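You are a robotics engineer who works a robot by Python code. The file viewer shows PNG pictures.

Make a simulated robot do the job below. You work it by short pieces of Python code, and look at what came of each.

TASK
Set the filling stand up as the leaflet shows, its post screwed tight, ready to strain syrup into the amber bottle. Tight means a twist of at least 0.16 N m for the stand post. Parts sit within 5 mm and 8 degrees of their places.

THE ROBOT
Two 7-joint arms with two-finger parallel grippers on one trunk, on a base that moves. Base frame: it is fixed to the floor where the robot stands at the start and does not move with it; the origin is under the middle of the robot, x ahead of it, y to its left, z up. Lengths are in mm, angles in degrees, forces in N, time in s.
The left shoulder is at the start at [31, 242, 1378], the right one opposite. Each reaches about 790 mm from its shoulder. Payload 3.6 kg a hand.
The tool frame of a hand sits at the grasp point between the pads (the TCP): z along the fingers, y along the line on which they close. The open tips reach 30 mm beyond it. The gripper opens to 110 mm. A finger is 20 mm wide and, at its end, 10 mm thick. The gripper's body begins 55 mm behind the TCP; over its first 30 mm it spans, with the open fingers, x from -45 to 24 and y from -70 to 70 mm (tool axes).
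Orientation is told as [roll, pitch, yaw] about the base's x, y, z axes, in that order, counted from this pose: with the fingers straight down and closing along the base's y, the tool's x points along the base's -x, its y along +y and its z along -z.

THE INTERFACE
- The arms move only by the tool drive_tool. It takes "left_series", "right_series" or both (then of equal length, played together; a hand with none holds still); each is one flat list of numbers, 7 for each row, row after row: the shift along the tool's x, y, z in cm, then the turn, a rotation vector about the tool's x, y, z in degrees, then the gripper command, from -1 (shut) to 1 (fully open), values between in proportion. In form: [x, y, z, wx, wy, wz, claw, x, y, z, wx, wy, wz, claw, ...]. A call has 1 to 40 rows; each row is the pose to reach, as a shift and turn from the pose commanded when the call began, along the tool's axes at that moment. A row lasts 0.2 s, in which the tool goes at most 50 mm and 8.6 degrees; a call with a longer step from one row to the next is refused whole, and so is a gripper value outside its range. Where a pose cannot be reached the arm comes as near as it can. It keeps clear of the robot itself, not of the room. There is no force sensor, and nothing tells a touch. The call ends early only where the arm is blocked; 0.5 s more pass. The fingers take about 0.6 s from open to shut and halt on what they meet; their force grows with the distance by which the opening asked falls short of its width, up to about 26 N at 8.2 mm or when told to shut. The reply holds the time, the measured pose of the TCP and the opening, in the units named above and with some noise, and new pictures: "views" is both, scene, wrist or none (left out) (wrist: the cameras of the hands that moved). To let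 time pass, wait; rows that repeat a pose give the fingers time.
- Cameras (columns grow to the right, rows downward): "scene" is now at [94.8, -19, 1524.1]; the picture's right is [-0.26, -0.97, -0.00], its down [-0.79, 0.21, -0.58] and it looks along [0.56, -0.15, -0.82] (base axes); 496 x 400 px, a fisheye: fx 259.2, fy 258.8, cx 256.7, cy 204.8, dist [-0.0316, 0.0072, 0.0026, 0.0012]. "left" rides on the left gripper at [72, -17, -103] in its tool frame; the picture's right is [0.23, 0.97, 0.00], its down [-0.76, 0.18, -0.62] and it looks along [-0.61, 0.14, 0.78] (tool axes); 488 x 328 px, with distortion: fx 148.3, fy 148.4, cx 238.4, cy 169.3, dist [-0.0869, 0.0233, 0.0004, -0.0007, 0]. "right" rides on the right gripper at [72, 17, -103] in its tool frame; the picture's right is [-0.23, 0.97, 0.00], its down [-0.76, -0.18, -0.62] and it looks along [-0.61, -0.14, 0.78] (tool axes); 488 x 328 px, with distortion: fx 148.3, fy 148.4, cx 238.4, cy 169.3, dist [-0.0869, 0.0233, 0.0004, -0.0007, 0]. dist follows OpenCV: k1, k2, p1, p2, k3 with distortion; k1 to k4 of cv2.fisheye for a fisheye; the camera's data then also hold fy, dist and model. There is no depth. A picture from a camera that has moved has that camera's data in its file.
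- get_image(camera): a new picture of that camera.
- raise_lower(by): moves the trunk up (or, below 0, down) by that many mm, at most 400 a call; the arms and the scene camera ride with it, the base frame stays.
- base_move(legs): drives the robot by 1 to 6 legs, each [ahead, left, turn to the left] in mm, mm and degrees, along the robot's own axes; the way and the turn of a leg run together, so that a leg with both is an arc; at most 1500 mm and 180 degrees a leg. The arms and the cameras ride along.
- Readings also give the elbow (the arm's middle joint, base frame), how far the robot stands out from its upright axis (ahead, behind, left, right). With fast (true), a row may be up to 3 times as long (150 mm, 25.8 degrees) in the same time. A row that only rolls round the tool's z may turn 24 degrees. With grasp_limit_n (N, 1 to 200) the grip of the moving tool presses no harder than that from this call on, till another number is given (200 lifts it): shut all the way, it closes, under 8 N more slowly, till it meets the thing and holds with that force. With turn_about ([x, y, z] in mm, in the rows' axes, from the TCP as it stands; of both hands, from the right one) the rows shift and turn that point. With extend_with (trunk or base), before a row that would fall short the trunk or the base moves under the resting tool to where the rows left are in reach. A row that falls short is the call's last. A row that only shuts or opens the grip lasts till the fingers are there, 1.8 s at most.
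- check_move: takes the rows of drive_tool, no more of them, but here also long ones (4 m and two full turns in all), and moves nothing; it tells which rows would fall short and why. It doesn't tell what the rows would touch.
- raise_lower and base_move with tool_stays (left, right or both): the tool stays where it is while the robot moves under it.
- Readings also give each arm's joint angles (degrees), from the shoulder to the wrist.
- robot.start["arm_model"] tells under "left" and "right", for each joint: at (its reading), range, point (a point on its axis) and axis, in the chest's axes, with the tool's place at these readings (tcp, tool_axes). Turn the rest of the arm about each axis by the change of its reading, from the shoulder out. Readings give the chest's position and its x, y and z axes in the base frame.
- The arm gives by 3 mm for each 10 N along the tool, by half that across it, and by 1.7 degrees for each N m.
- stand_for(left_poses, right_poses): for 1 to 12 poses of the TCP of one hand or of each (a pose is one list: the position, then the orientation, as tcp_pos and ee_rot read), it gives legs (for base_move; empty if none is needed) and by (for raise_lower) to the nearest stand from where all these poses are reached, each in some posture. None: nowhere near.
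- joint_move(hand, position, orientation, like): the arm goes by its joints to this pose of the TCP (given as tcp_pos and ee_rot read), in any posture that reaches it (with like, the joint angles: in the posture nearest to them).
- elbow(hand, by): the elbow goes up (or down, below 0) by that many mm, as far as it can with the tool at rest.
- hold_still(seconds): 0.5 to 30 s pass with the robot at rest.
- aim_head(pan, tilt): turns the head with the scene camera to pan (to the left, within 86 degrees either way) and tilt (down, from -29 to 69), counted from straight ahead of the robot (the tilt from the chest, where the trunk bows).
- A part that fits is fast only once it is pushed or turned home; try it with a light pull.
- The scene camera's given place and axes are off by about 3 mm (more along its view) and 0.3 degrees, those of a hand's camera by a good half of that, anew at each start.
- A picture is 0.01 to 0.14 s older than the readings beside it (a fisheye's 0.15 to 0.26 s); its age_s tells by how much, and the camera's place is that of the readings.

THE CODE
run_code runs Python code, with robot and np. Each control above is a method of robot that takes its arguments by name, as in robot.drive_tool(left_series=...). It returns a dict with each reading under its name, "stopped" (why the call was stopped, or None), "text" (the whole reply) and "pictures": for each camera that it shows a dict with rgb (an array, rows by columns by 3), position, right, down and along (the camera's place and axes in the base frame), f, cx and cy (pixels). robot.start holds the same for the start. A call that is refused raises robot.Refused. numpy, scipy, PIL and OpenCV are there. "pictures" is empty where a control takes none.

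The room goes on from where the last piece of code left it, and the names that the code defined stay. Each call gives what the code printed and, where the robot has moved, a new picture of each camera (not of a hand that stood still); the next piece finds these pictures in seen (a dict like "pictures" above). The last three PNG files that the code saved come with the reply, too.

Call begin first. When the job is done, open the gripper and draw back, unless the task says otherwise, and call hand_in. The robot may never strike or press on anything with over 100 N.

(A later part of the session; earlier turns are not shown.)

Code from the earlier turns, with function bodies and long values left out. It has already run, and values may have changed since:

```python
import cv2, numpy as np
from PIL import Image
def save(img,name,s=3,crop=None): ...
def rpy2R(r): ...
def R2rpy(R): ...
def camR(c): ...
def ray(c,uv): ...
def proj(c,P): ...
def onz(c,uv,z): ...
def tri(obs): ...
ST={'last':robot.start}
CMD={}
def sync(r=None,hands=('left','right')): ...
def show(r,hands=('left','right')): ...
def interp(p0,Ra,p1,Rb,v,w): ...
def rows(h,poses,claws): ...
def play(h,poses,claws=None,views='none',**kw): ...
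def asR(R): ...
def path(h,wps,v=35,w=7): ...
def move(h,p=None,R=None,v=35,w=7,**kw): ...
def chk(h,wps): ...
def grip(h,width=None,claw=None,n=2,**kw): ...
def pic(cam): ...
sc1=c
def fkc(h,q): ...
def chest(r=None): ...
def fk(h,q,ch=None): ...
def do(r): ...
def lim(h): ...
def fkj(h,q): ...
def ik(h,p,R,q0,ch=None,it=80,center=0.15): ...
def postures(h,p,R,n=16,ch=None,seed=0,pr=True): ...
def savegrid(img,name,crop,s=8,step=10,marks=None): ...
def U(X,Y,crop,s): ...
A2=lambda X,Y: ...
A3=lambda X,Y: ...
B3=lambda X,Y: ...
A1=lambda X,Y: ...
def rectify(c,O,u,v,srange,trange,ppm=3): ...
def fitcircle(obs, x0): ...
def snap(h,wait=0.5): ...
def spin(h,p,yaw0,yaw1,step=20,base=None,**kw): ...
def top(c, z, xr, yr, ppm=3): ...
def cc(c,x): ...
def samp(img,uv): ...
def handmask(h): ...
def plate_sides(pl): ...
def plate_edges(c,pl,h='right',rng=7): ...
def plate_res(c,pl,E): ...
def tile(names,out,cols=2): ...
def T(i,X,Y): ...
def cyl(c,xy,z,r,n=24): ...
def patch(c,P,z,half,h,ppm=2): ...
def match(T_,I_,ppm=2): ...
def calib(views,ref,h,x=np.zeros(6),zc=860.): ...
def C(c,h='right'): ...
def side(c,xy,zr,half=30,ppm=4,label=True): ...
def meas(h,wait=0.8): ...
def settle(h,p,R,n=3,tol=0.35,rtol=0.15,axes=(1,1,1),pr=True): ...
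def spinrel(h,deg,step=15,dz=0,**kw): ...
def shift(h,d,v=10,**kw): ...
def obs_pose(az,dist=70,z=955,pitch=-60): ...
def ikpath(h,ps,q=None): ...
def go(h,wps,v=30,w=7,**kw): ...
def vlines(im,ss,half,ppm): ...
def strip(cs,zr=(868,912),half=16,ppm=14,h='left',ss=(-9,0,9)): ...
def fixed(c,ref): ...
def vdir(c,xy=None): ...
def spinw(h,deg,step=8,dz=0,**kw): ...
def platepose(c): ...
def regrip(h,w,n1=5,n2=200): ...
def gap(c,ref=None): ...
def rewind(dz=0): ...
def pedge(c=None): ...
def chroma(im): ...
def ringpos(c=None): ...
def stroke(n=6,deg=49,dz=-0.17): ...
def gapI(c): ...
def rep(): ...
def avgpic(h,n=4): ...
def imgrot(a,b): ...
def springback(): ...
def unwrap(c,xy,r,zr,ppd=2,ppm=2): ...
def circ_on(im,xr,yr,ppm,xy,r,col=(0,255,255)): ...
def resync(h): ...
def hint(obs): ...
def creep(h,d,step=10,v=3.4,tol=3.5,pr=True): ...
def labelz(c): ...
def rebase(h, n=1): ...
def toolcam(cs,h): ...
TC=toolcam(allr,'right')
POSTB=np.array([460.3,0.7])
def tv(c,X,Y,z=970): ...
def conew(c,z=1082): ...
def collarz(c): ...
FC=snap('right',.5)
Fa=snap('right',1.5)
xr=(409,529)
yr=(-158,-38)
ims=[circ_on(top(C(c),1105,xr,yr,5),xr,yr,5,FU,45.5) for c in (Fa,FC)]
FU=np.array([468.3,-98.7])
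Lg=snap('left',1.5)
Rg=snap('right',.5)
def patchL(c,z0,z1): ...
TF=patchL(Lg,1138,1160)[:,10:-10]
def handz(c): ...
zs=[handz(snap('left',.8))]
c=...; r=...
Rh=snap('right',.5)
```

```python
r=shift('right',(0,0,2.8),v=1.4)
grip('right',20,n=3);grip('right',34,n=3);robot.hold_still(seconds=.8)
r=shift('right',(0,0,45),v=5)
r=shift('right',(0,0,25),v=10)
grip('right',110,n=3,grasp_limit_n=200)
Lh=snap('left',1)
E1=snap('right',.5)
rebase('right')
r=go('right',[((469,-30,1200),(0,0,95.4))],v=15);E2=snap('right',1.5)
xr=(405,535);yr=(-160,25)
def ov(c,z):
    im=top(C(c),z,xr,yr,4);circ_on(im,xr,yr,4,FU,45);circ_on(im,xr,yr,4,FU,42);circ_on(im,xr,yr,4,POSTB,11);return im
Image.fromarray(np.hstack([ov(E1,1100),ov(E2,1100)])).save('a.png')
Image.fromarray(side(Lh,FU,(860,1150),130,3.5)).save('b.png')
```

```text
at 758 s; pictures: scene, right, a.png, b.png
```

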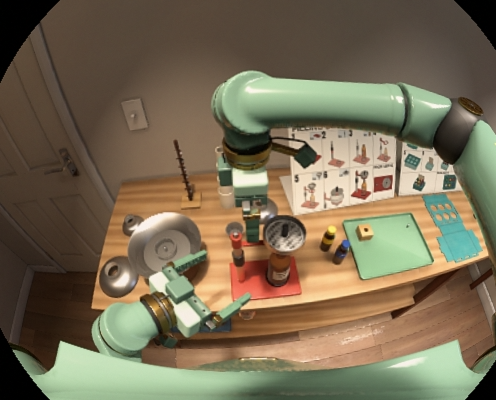

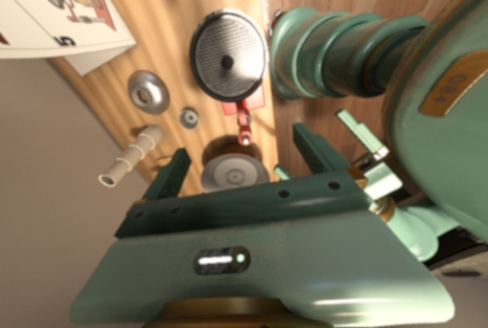

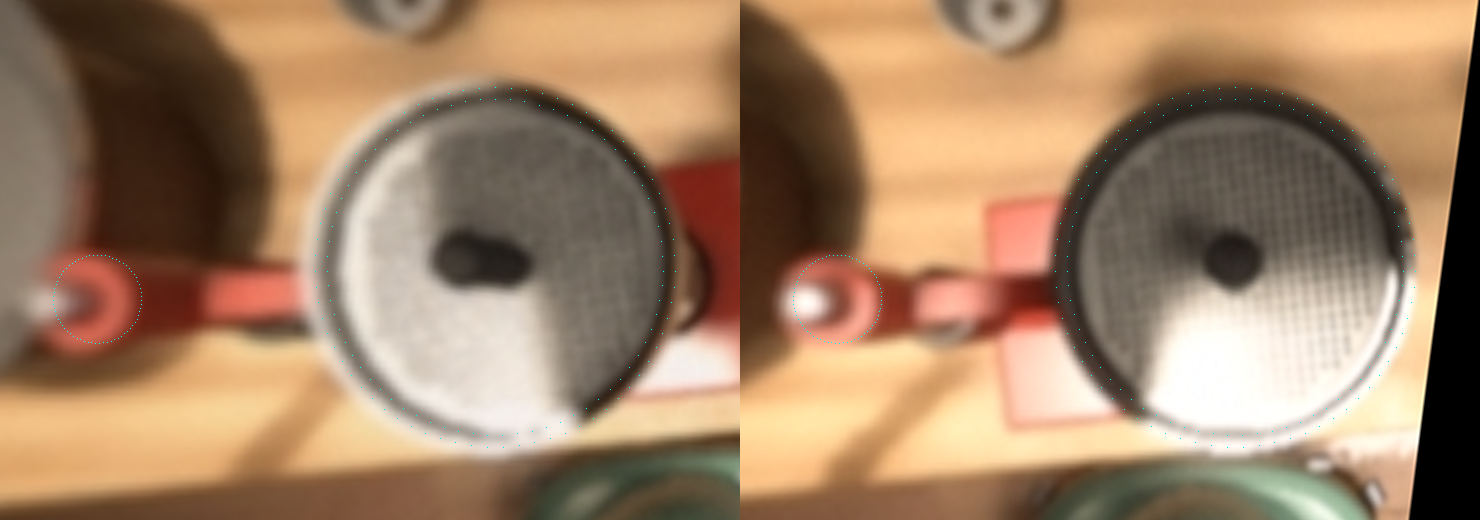

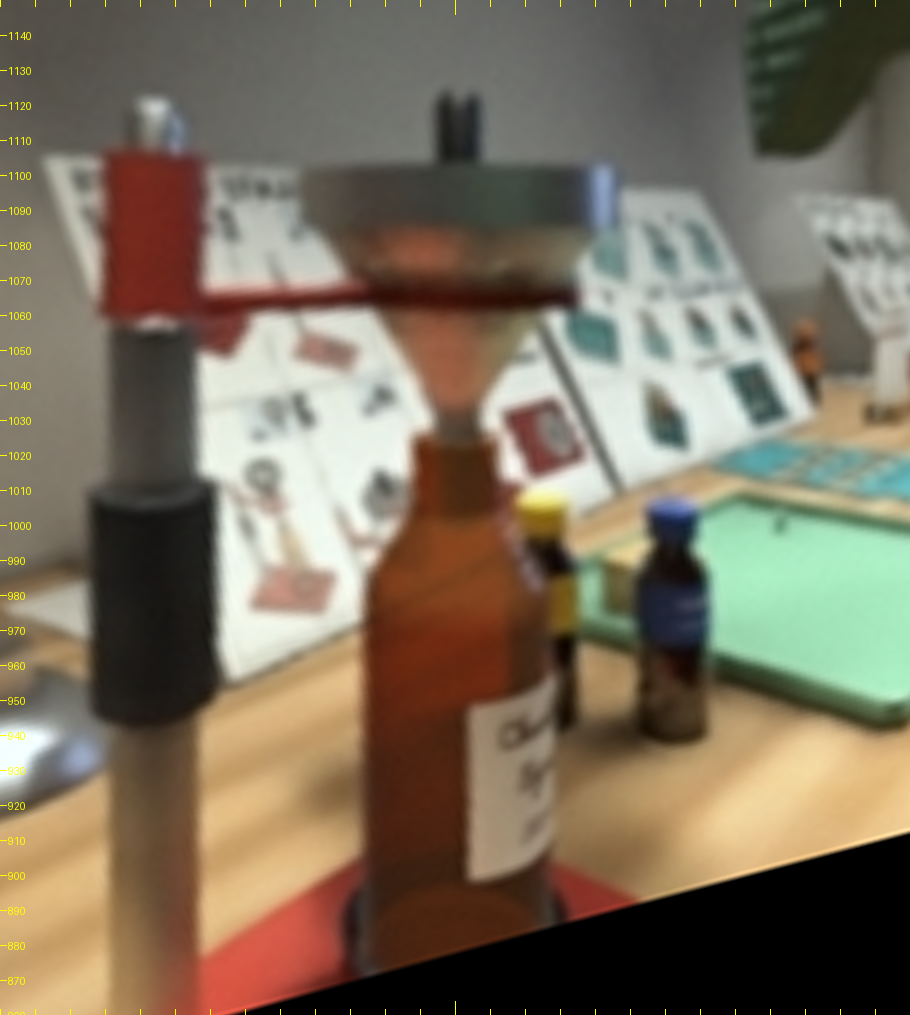

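```python
r=go('right',[((460,-60,1260),None),((400,-400,1260),(0,0,60))],v=25)
rebase('left')
r=go('left',[((325,70,1070),(0,-65,-45)),((285,110,1020),(0,-65,-45))],v=15)
r=robot.hold_still(seconds=5);show(r)
sE=pic('scene');lE=pic('left')
save(sE['rgb'],'a.png',4,(80,100,496,330))
xr=(330,800);yr=(-950,470)
Image.fromarray(np.vstack([top(c,866,xr,yr,1) for c in (sc1,sE)])).save('b.png')
Image.fromarray(side(lE,FU,(840,1150),130,3.2)).save('c.png')
```

```text
left [283.9, 109.4, 1019.2] [-0.3, -64.6, -44.5] w 110.1 q [-48.7, 2.5, 5.7, 131.7, -125.8, 56.1, 87.5] el [-122.2, 218.7, 1170.0]
right [399.0, -400.4, 1259.4] [-0.4, -0.1, 60.2] w 109.4 q [109.7, 79.8, -98.1, 126.0, 137.9, -118.2, 25.7] el [177.2, -585.5, 1415.5]
t 770.6 stopped None
at 771 s; pictures: scene, right, left, a.png, b.png, c.png
```

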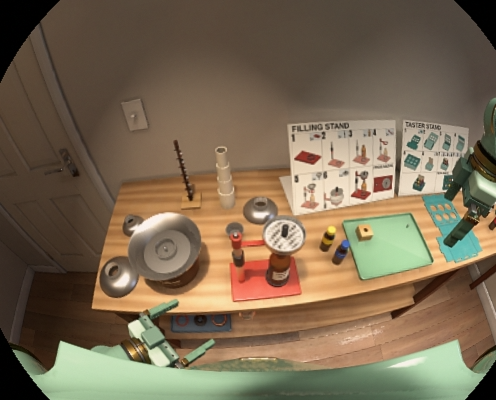

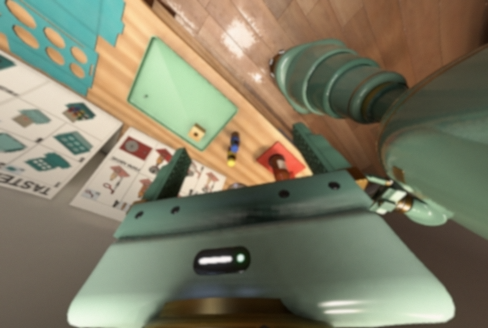

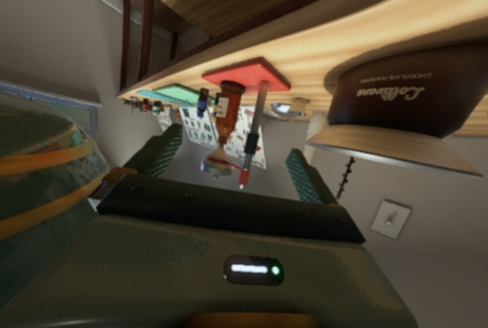

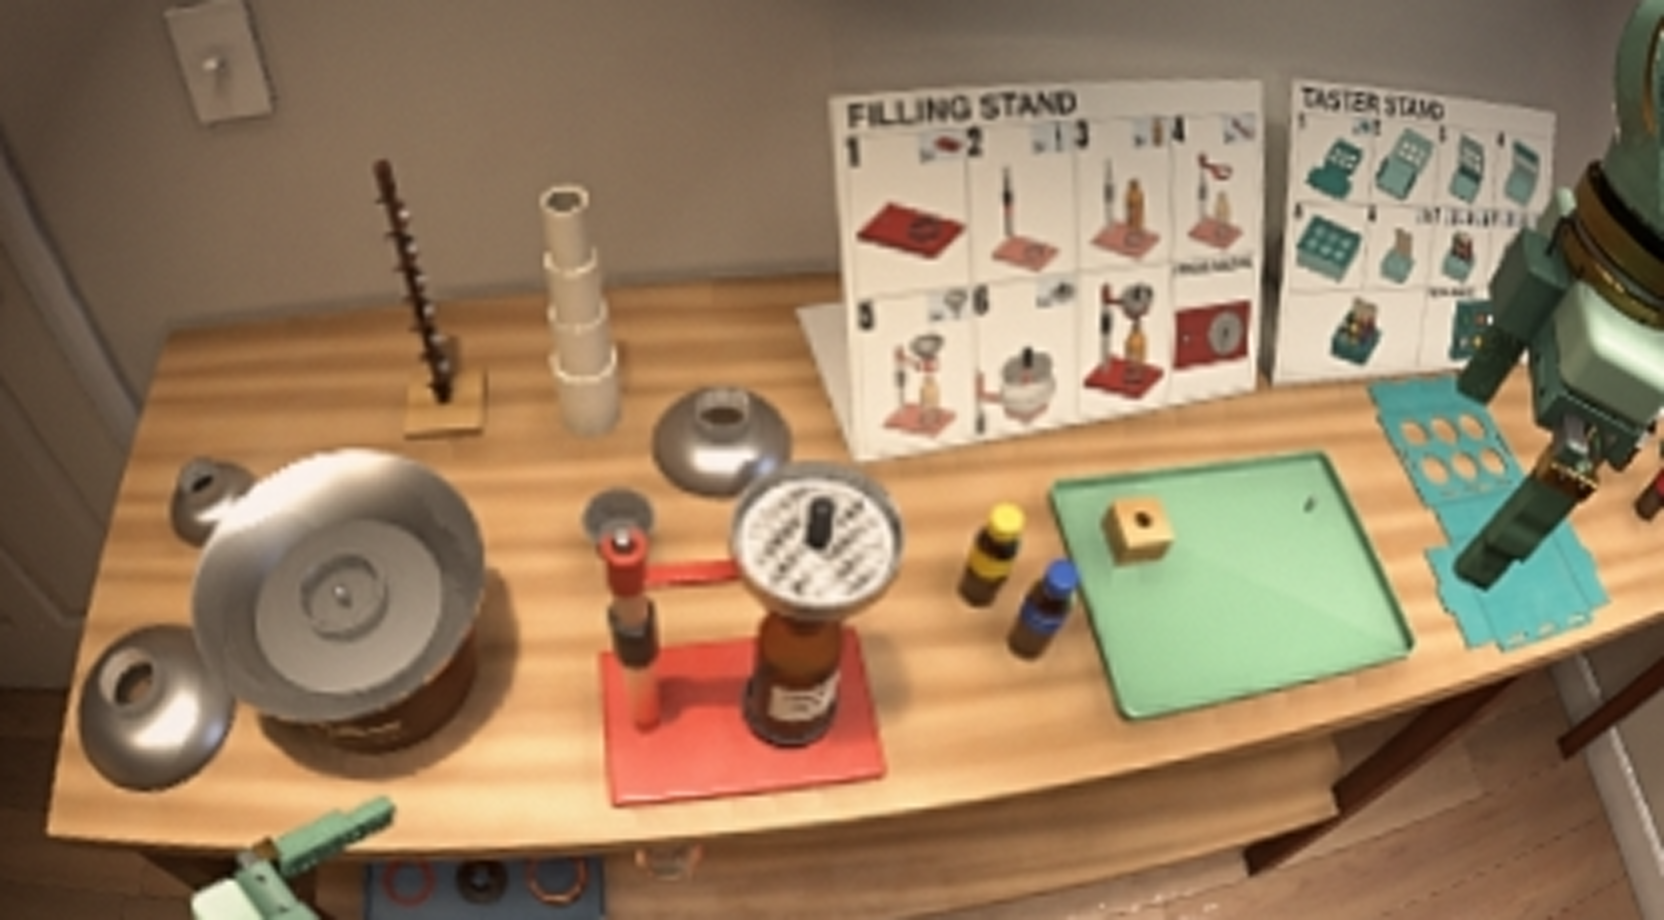

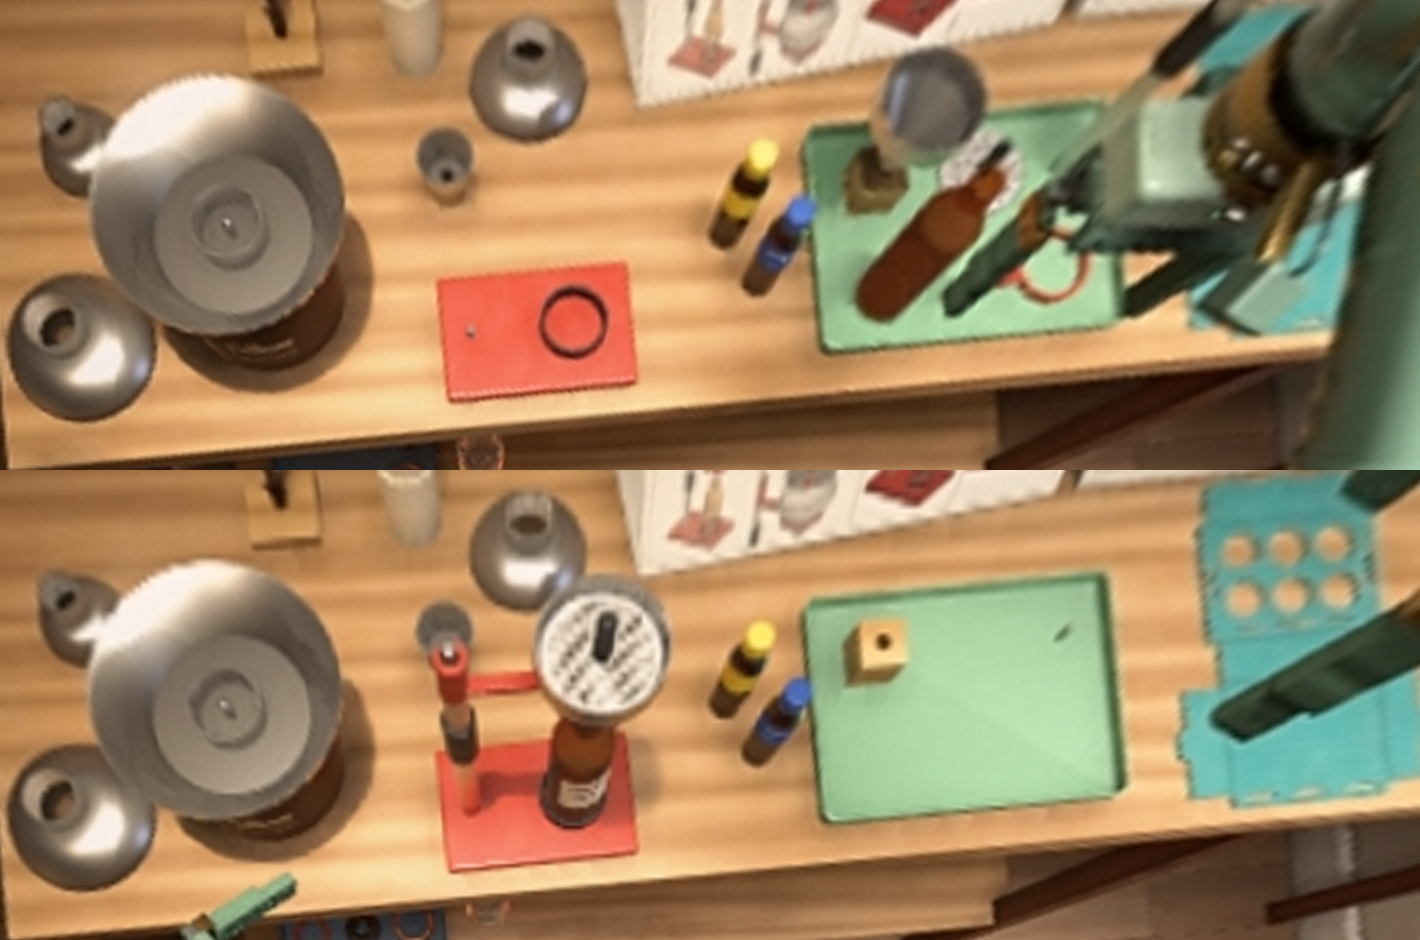

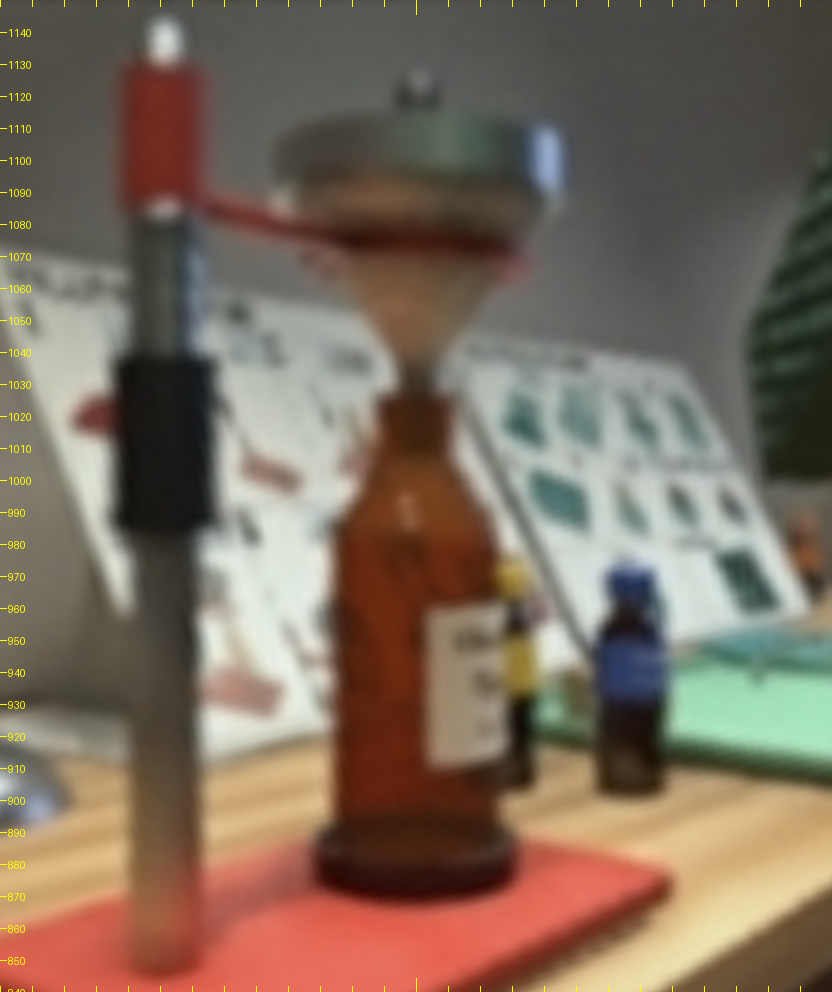

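Request:
hand_in()

```text
Handed in.
```

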